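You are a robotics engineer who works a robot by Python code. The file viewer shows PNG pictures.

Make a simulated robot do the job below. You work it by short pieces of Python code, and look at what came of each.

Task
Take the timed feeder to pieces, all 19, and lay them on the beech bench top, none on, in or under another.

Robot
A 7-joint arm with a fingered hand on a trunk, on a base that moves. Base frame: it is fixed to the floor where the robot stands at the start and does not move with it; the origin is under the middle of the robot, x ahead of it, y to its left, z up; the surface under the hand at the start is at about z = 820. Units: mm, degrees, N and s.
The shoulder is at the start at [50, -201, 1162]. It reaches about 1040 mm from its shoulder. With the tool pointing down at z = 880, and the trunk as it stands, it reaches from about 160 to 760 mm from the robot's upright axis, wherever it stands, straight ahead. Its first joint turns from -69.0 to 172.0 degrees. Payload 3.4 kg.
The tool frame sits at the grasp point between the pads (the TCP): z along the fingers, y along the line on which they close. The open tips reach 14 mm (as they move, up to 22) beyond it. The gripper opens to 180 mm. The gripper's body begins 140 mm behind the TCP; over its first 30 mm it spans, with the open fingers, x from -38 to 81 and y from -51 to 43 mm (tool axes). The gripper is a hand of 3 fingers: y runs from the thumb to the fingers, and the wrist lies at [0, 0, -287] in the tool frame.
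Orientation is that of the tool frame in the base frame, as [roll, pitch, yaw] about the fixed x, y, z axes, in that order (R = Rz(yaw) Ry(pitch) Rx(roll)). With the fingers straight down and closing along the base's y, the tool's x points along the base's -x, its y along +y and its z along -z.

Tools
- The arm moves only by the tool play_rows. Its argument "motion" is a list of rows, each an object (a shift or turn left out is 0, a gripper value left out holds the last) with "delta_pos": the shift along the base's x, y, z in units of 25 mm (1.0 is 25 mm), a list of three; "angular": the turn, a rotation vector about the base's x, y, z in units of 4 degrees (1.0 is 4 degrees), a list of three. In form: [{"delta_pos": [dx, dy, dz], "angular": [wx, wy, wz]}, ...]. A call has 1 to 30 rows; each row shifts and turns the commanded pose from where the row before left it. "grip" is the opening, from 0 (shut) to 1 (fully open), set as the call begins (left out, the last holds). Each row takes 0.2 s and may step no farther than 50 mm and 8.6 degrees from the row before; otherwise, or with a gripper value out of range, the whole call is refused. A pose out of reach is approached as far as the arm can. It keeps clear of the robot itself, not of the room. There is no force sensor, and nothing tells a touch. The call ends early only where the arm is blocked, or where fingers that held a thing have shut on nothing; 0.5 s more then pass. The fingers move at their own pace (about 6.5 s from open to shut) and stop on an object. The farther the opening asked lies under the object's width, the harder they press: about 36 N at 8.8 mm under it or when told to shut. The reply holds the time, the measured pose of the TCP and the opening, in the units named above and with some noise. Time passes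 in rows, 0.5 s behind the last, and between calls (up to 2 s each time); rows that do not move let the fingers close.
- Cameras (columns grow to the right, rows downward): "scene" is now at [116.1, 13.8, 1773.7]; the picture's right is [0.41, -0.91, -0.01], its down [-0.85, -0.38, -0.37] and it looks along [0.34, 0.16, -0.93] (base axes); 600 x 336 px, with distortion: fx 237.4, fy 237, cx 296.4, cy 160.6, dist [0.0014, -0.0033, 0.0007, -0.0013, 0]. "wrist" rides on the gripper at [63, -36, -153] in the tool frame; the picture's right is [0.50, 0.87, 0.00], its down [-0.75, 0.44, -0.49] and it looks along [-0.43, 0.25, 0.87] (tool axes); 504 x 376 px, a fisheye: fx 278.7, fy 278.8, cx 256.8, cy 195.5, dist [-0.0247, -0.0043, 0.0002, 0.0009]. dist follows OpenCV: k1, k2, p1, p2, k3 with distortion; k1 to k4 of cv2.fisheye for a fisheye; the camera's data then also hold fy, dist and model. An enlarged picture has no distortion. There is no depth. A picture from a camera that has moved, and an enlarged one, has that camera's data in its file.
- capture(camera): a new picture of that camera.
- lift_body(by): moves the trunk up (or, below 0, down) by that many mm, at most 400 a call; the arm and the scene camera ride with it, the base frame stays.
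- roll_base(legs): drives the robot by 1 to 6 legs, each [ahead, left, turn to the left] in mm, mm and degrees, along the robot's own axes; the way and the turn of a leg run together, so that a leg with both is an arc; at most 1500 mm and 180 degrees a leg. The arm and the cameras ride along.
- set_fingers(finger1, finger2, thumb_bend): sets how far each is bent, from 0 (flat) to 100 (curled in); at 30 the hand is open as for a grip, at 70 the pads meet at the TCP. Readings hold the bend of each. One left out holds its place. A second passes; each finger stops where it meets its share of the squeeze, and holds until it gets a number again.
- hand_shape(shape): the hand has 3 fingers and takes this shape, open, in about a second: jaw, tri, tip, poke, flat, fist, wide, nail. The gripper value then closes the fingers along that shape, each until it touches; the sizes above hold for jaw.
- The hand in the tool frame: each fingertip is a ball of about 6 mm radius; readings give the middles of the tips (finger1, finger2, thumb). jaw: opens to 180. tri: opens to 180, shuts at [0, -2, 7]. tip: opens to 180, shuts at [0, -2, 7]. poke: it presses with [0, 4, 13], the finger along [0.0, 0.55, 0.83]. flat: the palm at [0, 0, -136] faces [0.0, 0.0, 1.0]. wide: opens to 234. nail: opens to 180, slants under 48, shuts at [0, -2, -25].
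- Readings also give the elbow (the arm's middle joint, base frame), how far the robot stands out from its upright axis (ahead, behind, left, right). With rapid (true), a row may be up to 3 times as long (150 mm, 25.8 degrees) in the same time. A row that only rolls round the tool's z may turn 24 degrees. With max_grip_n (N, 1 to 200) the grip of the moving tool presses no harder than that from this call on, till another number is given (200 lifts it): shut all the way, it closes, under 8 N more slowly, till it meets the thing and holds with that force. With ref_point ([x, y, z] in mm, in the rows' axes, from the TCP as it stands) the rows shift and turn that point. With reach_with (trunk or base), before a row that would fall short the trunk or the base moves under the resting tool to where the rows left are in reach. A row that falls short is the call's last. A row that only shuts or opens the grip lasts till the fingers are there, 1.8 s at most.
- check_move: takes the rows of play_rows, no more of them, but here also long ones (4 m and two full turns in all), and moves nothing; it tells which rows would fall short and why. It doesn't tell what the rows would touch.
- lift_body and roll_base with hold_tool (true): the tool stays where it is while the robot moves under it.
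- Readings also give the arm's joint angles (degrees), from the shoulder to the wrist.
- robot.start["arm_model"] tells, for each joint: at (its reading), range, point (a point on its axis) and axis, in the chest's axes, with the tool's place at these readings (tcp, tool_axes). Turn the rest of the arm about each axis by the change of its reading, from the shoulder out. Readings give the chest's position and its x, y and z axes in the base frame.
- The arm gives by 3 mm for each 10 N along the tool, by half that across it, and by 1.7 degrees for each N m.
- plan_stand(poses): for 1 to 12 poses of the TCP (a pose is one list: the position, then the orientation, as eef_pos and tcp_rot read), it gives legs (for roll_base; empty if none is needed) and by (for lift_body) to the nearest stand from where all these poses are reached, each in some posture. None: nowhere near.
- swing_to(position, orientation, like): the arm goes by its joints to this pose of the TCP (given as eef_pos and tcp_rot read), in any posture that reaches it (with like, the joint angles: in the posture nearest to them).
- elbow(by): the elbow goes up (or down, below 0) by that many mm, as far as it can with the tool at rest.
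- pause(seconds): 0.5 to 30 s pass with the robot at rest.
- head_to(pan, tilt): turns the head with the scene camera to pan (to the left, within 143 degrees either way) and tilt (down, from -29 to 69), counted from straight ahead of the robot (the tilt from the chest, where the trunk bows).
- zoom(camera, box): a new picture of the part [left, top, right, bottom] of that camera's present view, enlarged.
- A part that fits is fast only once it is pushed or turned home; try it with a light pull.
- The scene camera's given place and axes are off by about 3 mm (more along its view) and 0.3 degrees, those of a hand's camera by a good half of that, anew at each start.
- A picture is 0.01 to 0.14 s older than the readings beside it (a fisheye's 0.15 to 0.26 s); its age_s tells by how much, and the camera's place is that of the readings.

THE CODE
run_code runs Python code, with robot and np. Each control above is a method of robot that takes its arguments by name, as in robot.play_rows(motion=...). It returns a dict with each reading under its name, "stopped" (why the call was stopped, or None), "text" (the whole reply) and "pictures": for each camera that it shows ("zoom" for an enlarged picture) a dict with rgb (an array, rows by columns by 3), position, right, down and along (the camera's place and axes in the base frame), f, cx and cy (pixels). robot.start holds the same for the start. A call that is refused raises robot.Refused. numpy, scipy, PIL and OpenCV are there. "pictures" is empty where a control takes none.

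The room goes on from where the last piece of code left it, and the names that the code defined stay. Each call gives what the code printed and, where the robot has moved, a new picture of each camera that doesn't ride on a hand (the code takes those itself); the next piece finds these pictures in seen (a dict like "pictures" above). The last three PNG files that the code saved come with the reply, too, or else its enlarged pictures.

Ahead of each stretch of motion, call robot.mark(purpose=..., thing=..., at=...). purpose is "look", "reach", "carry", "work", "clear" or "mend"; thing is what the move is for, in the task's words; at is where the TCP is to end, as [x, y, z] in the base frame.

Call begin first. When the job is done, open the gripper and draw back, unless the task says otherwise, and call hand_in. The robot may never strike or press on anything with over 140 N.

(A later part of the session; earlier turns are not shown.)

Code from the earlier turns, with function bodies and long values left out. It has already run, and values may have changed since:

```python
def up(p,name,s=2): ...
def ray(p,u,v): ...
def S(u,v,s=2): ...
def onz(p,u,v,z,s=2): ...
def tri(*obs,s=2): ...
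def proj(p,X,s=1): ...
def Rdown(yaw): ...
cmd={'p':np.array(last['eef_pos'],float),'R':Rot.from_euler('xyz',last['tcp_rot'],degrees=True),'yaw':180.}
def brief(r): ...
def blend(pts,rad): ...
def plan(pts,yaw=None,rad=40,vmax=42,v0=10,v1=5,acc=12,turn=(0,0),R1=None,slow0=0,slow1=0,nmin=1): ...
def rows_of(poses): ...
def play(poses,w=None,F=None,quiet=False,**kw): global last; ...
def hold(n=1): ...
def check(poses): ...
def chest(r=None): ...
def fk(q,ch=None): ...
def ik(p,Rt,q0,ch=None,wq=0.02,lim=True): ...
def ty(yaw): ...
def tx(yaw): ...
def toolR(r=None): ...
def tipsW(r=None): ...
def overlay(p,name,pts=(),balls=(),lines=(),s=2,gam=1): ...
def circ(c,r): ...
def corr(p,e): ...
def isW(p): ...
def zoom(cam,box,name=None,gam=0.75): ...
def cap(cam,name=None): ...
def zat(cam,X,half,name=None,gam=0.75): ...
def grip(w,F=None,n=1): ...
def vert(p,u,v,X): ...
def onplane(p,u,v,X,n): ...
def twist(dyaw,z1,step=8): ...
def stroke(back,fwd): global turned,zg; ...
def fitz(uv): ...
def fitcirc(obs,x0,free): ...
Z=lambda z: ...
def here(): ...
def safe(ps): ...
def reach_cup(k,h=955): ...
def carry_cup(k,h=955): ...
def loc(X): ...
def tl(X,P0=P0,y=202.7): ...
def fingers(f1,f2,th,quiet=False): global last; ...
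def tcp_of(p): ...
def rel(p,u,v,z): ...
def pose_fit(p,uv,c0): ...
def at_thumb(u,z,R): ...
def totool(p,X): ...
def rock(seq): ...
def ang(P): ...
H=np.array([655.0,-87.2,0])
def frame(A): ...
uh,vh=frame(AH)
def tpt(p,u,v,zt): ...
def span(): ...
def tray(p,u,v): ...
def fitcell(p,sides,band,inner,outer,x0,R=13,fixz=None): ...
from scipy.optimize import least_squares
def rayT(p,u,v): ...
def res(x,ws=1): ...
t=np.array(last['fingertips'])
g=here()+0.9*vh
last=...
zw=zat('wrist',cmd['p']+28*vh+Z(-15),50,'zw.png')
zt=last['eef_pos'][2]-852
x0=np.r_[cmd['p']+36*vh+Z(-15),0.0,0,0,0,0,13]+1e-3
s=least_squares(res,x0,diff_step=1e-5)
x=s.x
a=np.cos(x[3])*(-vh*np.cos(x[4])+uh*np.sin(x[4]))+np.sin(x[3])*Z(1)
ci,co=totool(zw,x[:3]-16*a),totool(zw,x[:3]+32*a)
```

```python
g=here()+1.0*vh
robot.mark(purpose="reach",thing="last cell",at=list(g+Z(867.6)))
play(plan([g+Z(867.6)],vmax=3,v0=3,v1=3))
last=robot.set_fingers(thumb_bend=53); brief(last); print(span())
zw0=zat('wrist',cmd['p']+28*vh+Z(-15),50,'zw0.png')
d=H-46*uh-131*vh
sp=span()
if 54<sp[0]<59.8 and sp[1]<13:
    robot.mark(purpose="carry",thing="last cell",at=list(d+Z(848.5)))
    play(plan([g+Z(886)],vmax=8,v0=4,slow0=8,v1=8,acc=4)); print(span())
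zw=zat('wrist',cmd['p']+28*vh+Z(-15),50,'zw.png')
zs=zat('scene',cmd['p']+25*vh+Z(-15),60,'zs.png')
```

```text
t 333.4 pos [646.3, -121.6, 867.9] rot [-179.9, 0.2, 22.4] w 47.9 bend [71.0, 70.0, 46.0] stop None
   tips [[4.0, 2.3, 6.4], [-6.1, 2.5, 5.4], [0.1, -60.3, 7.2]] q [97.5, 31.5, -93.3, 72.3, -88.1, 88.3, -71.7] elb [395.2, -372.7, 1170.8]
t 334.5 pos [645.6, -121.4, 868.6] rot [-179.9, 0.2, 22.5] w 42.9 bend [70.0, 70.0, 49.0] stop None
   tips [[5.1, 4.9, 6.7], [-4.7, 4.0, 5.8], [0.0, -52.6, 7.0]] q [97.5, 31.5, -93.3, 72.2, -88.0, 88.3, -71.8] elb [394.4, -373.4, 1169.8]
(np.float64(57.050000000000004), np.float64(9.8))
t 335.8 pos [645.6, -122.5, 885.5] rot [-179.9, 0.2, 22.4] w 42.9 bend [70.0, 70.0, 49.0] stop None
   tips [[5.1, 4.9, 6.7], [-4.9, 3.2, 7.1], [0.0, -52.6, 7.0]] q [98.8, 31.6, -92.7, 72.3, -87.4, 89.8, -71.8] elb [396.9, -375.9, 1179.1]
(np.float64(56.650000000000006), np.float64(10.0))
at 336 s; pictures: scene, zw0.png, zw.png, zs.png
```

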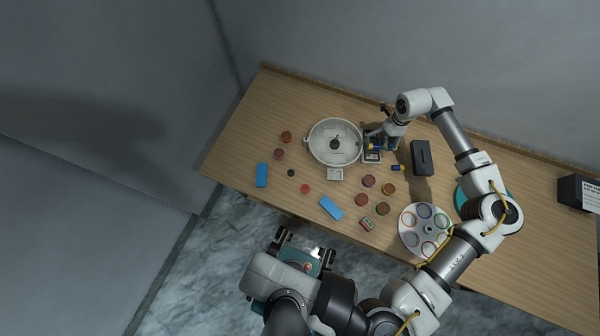

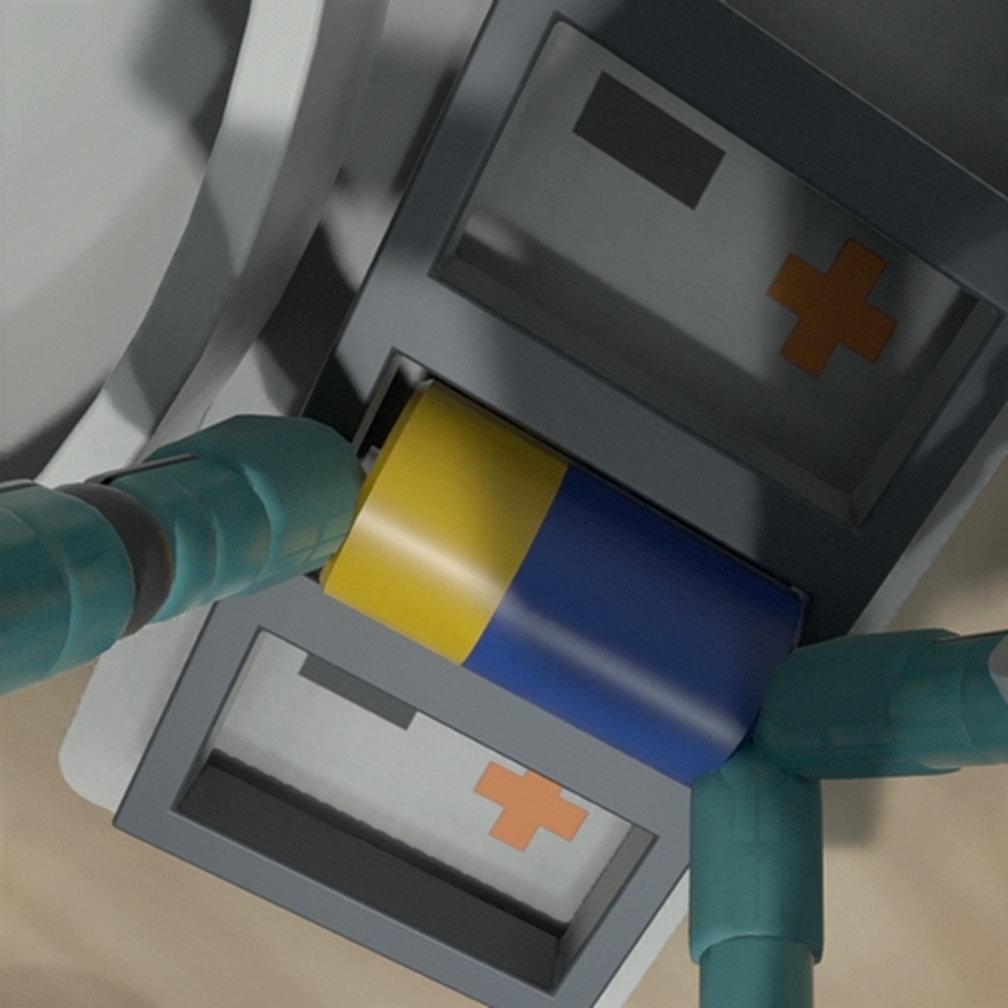

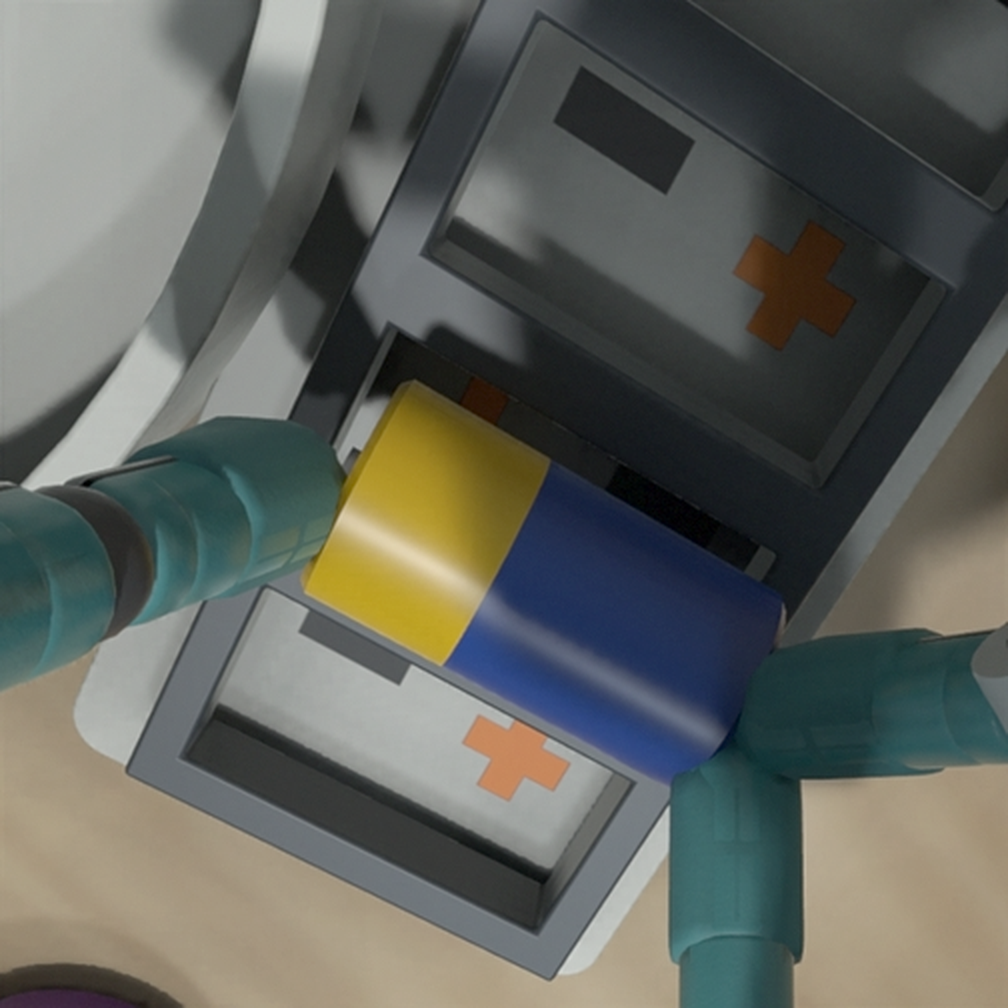

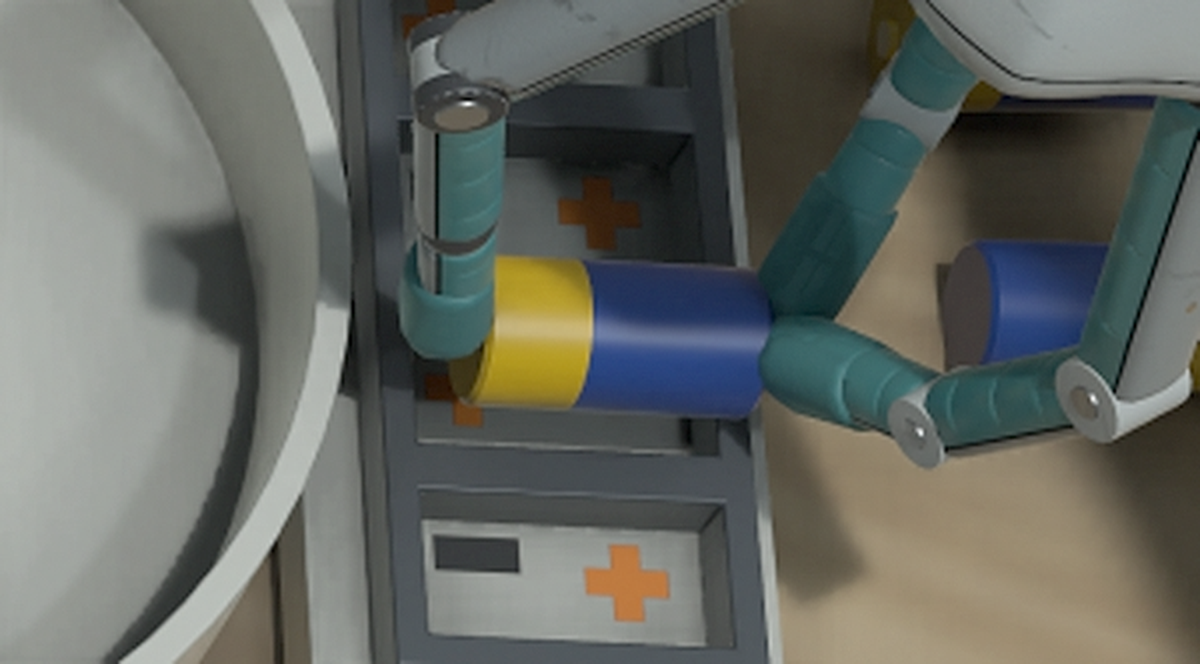

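```python
zp=848.3
robot.mark(purpose="carry",thing="last cell",at=list(d+Z(zp)))
ps=safe(plan([g+Z(899),d+Z(895),d+Z(zp)],rad=[9,32],vmax=22,acc=6,v0=7,slow1=7,v1=3))
play(ps); print(span())
robot.mark(purpose="clear",thing="last cell",at=list(d+Z(900)))
fingers(64,64,44); print(span())
zw=zat('wrist',cmd['p']+25*vh+Z(-15),70,'zw.png')
zs=zat('scene',np.array([596,53,840.]),135,'zs.png')
```

```text
t 338.9 pos [659.7, -227.0, 848.2] rot [-180.0, 0.2, 22.4] w 42.9 bend [70.0, 70.0, 49.0] stop None
   tips [[5.1, 4.9, 6.7], [-4.9, 3.2, 7.1], [0.0, -52.6, 7.0]] q [95.5, 40.4, -92.8, 69.9, -89.5, 87.2, -83.0] elb [362.1, -427.0, 1156.2]
(np.float64(56.650000000000006), np.float64(10.0))
t 339.9 pos [659.3, -226.9, 848.1] rot [-179.9, 0.2, 22.4] w 62.5 bend [64.0, 64.0, 44.0] stop None
   tips [[17.3, 9.0, 6.7], [-18.1, 9.6, 6.8], [0.9, -64.6, 7.0]] q [95.5, 40.5, -92.8, 69.9, -89.5, 87.2, -83.0] elb [362.1, -427.0, 1156.2]
(np.float64(73.89999999999999), np.float64(35.400000000000006))
at 340 s; pictures: scene, zw.png, zs.png
```

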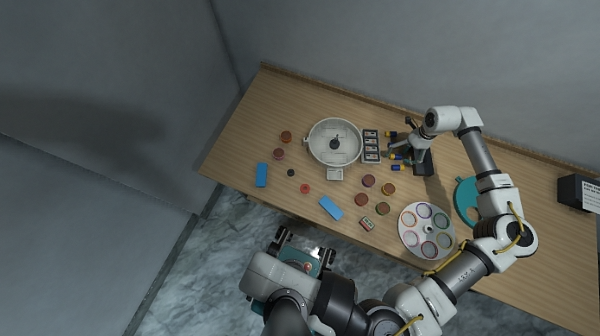

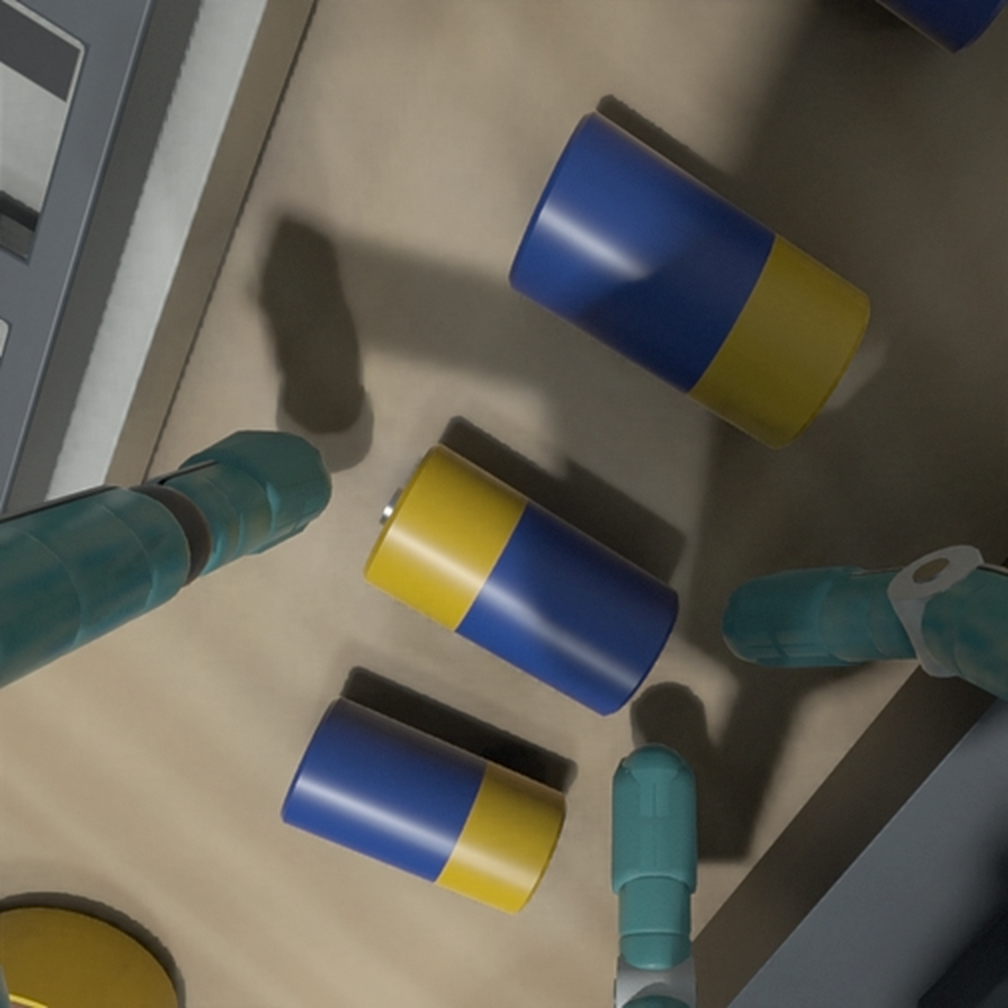

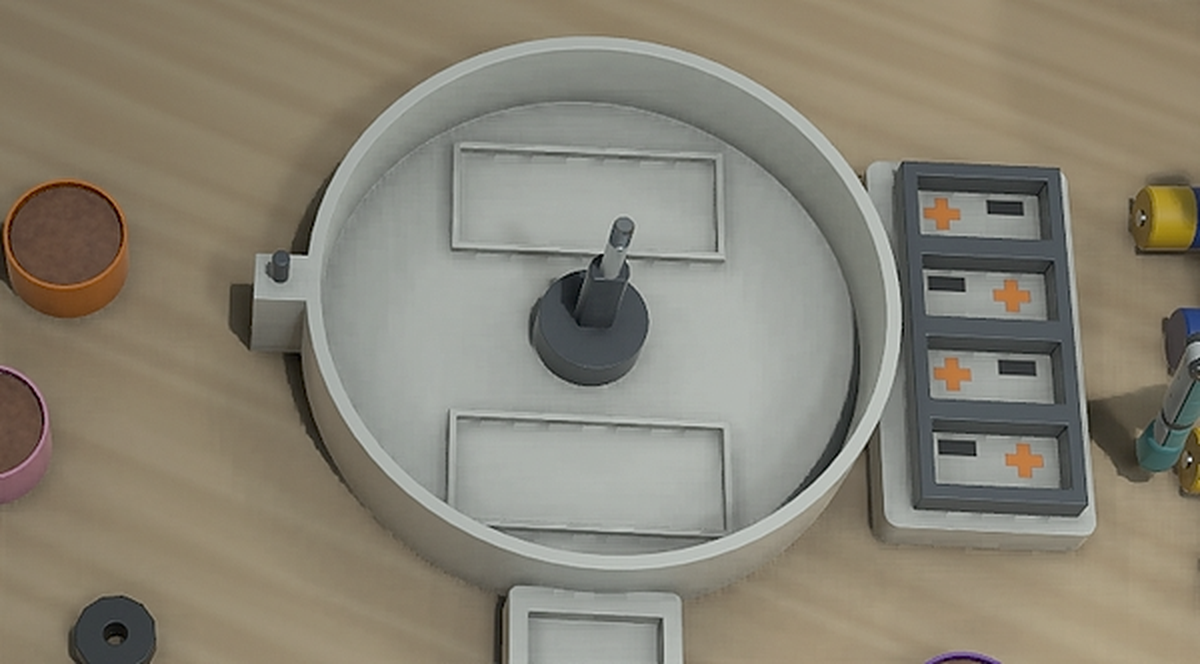

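```python
e=d+np.array([-10,-25,1010.])
robot.mark(purpose="clear",thing="last cell",at=list(e))
ps=safe(plan([d+Z(910),e],rad=[30],vmax=26,acc=8,v0=8,slow0=6,v1=8))
play(ps,w=120)
za=zoom('scene',[240,105,420,240],'za.png')
zb=zoom('scene',[370,110,600,290],'zb.png')
w=cap('wrist','w1.png')
```

```text
t 342.3 pos [649.2, -251.3, 1010.9] rot [-179.9, 0.2, 22.4] w 122.0 bend [43.0, 43.0, 43.0] stop None
   tips [[56.9, 33.2, 8.9], [-57.9, 33.1, 7.6], [0.5, -66.7, 7.1]] q [108.4, 41.8, -90.0, 68.2, -84.6, 101.4, -85.6] elb [350.0, -435.1, 1229.0]
at 342 s; pictures: scene, za.png, zb.png, w1.png
```

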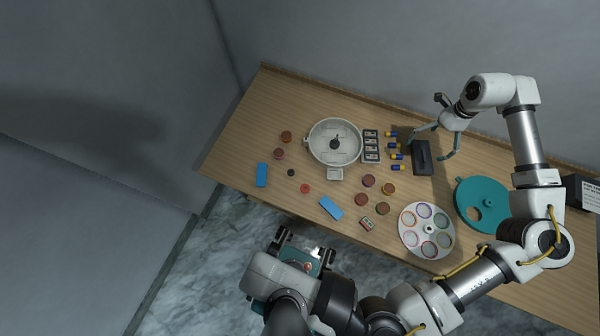

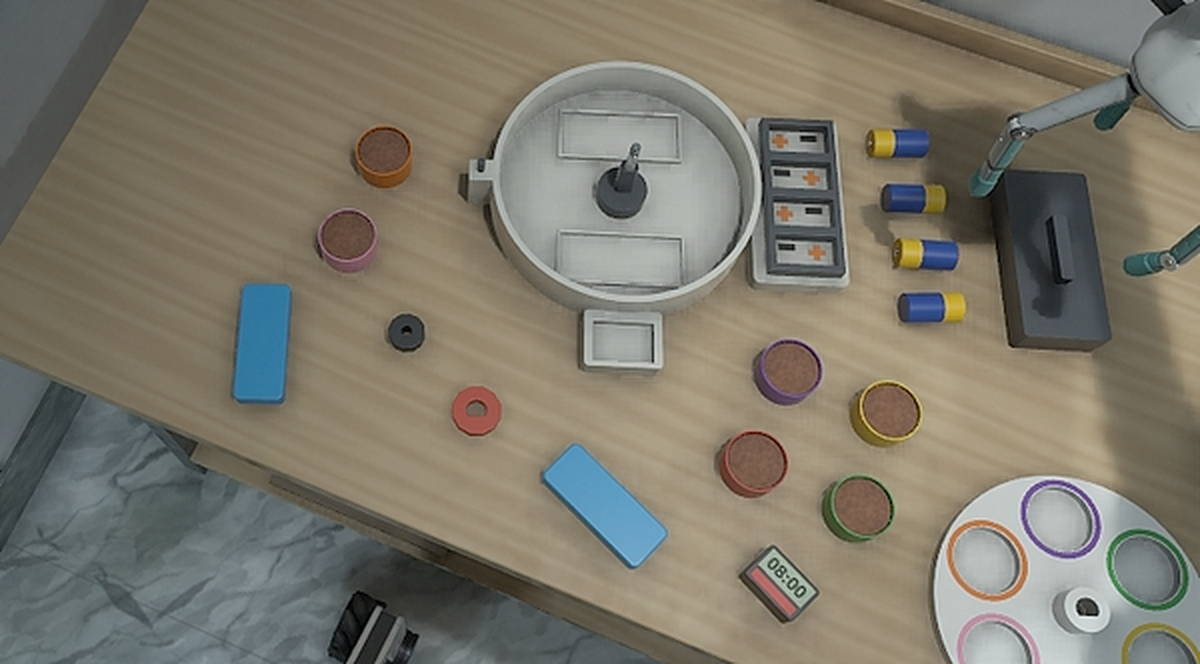

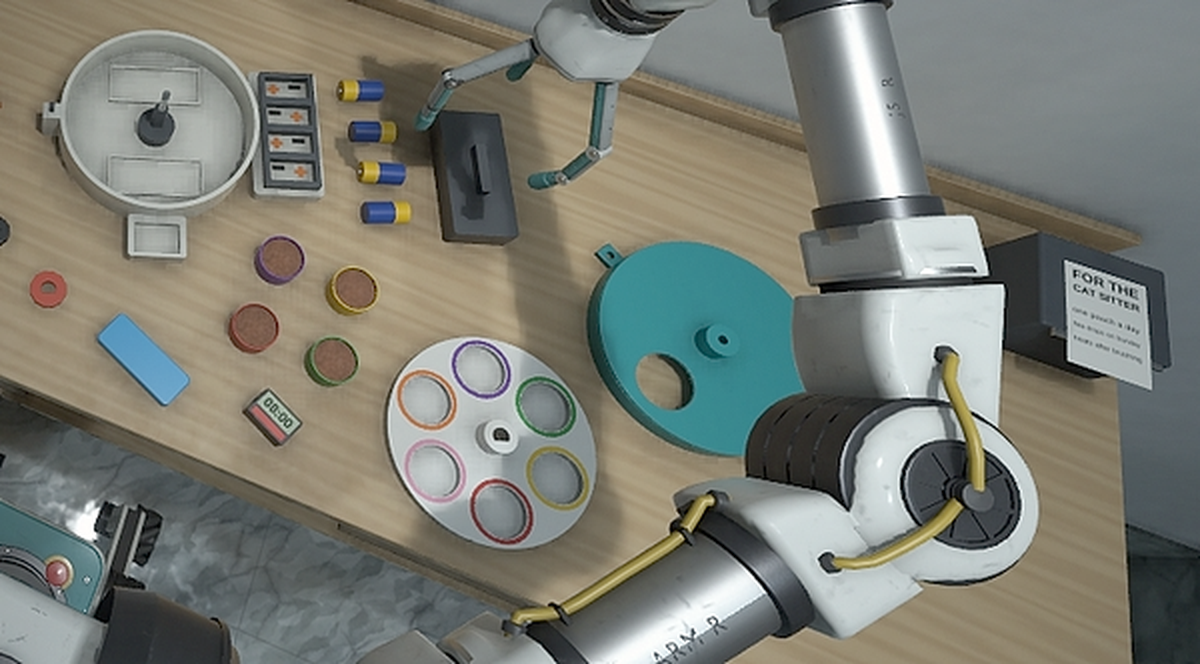

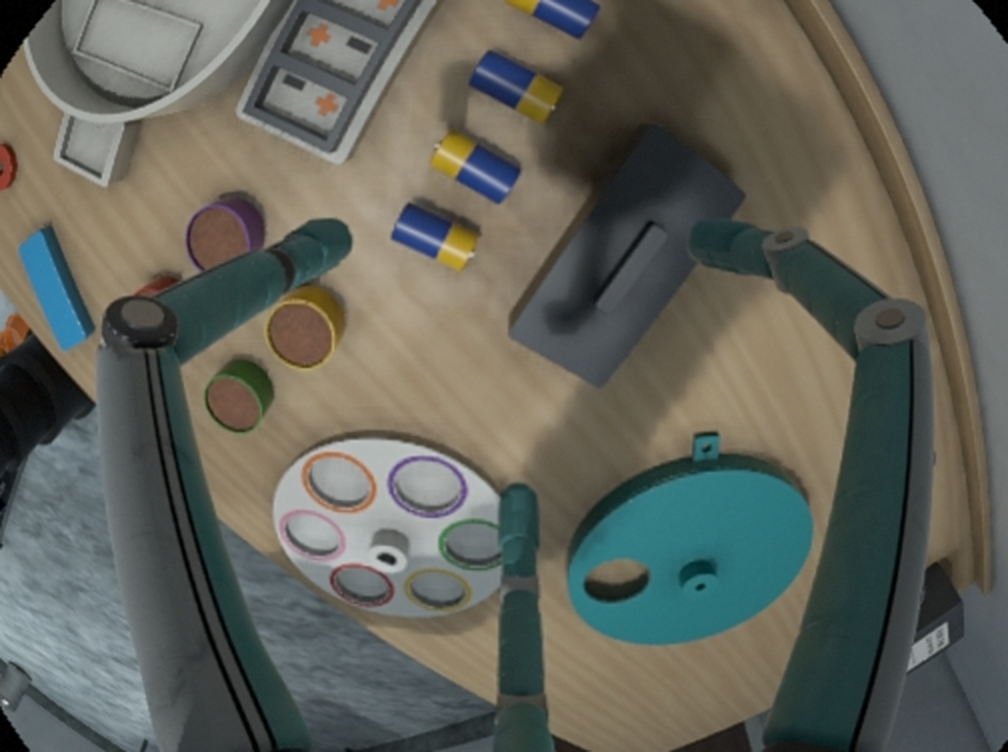

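```python
z1=zat('scene',np.array([596,53,860.]),55,'z1.png')
z2=zoom('wrist',[0,0,200,150],'z2.png')
z3=zoom('wrist',[120,190,420,350],'z3.png')
E=[onz(za,*uv,820) for uv in [(2,358),(730,662)]]; print('bench front edge',E)
```

```text
bench front edge [array([241.8, 487.9, 820. ]), array([ 262.6, -163.9,  820. ])]
at 342 s; pictures: z1.png, z2.png, z3.png
```

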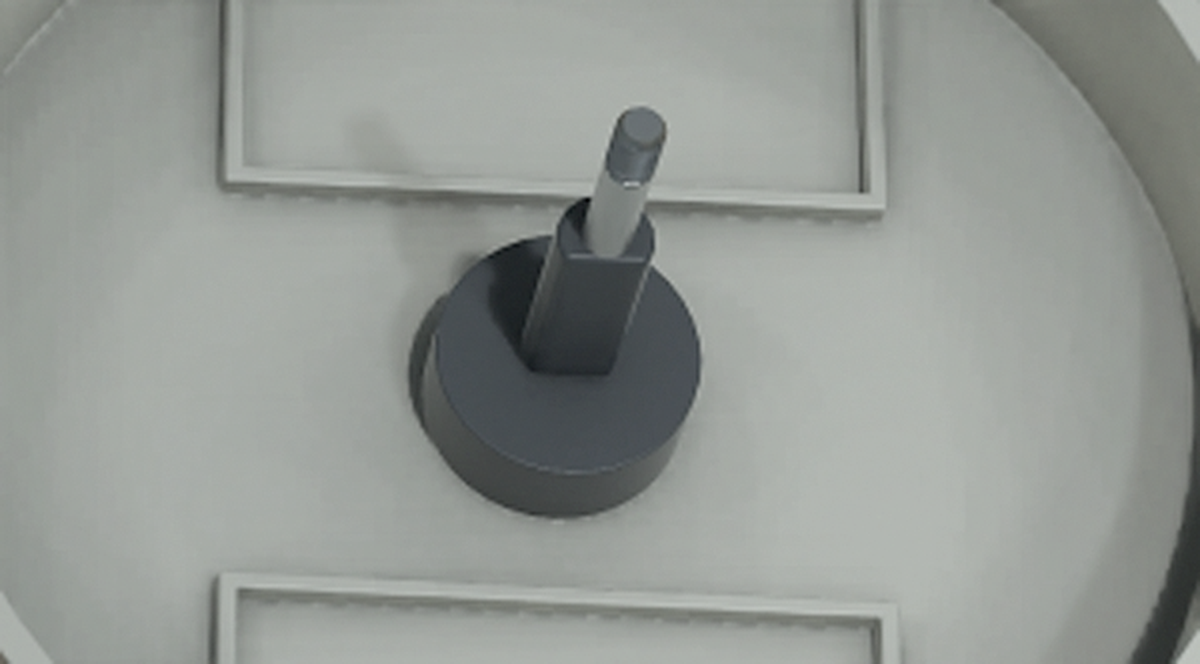

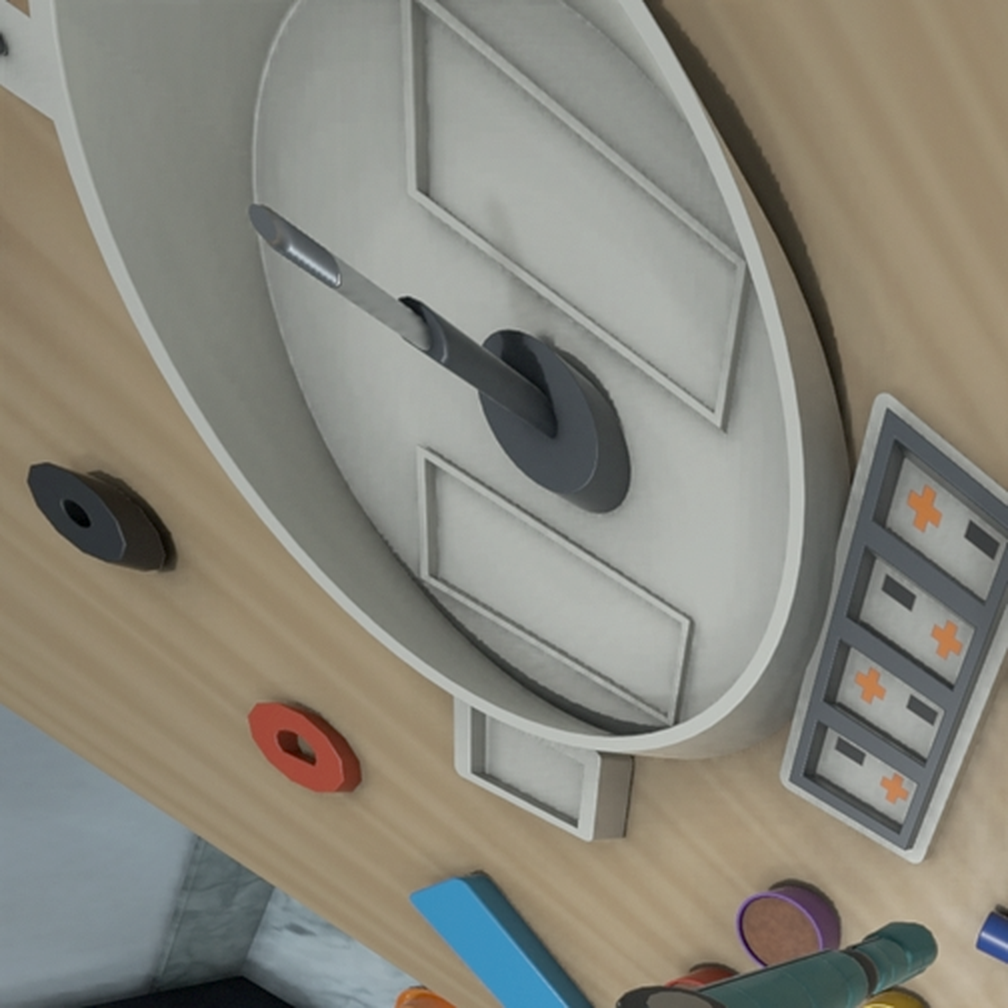

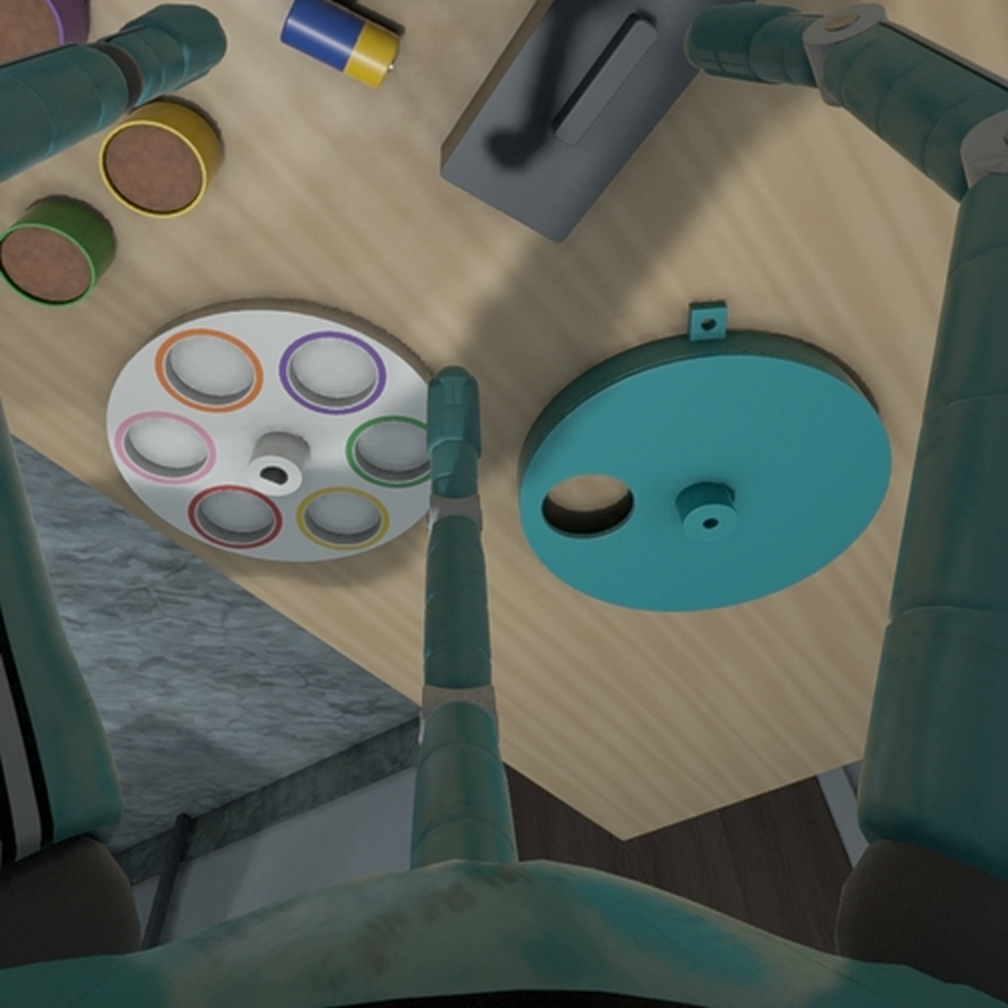

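Request:
hand_in()

```text
Handed in.
```

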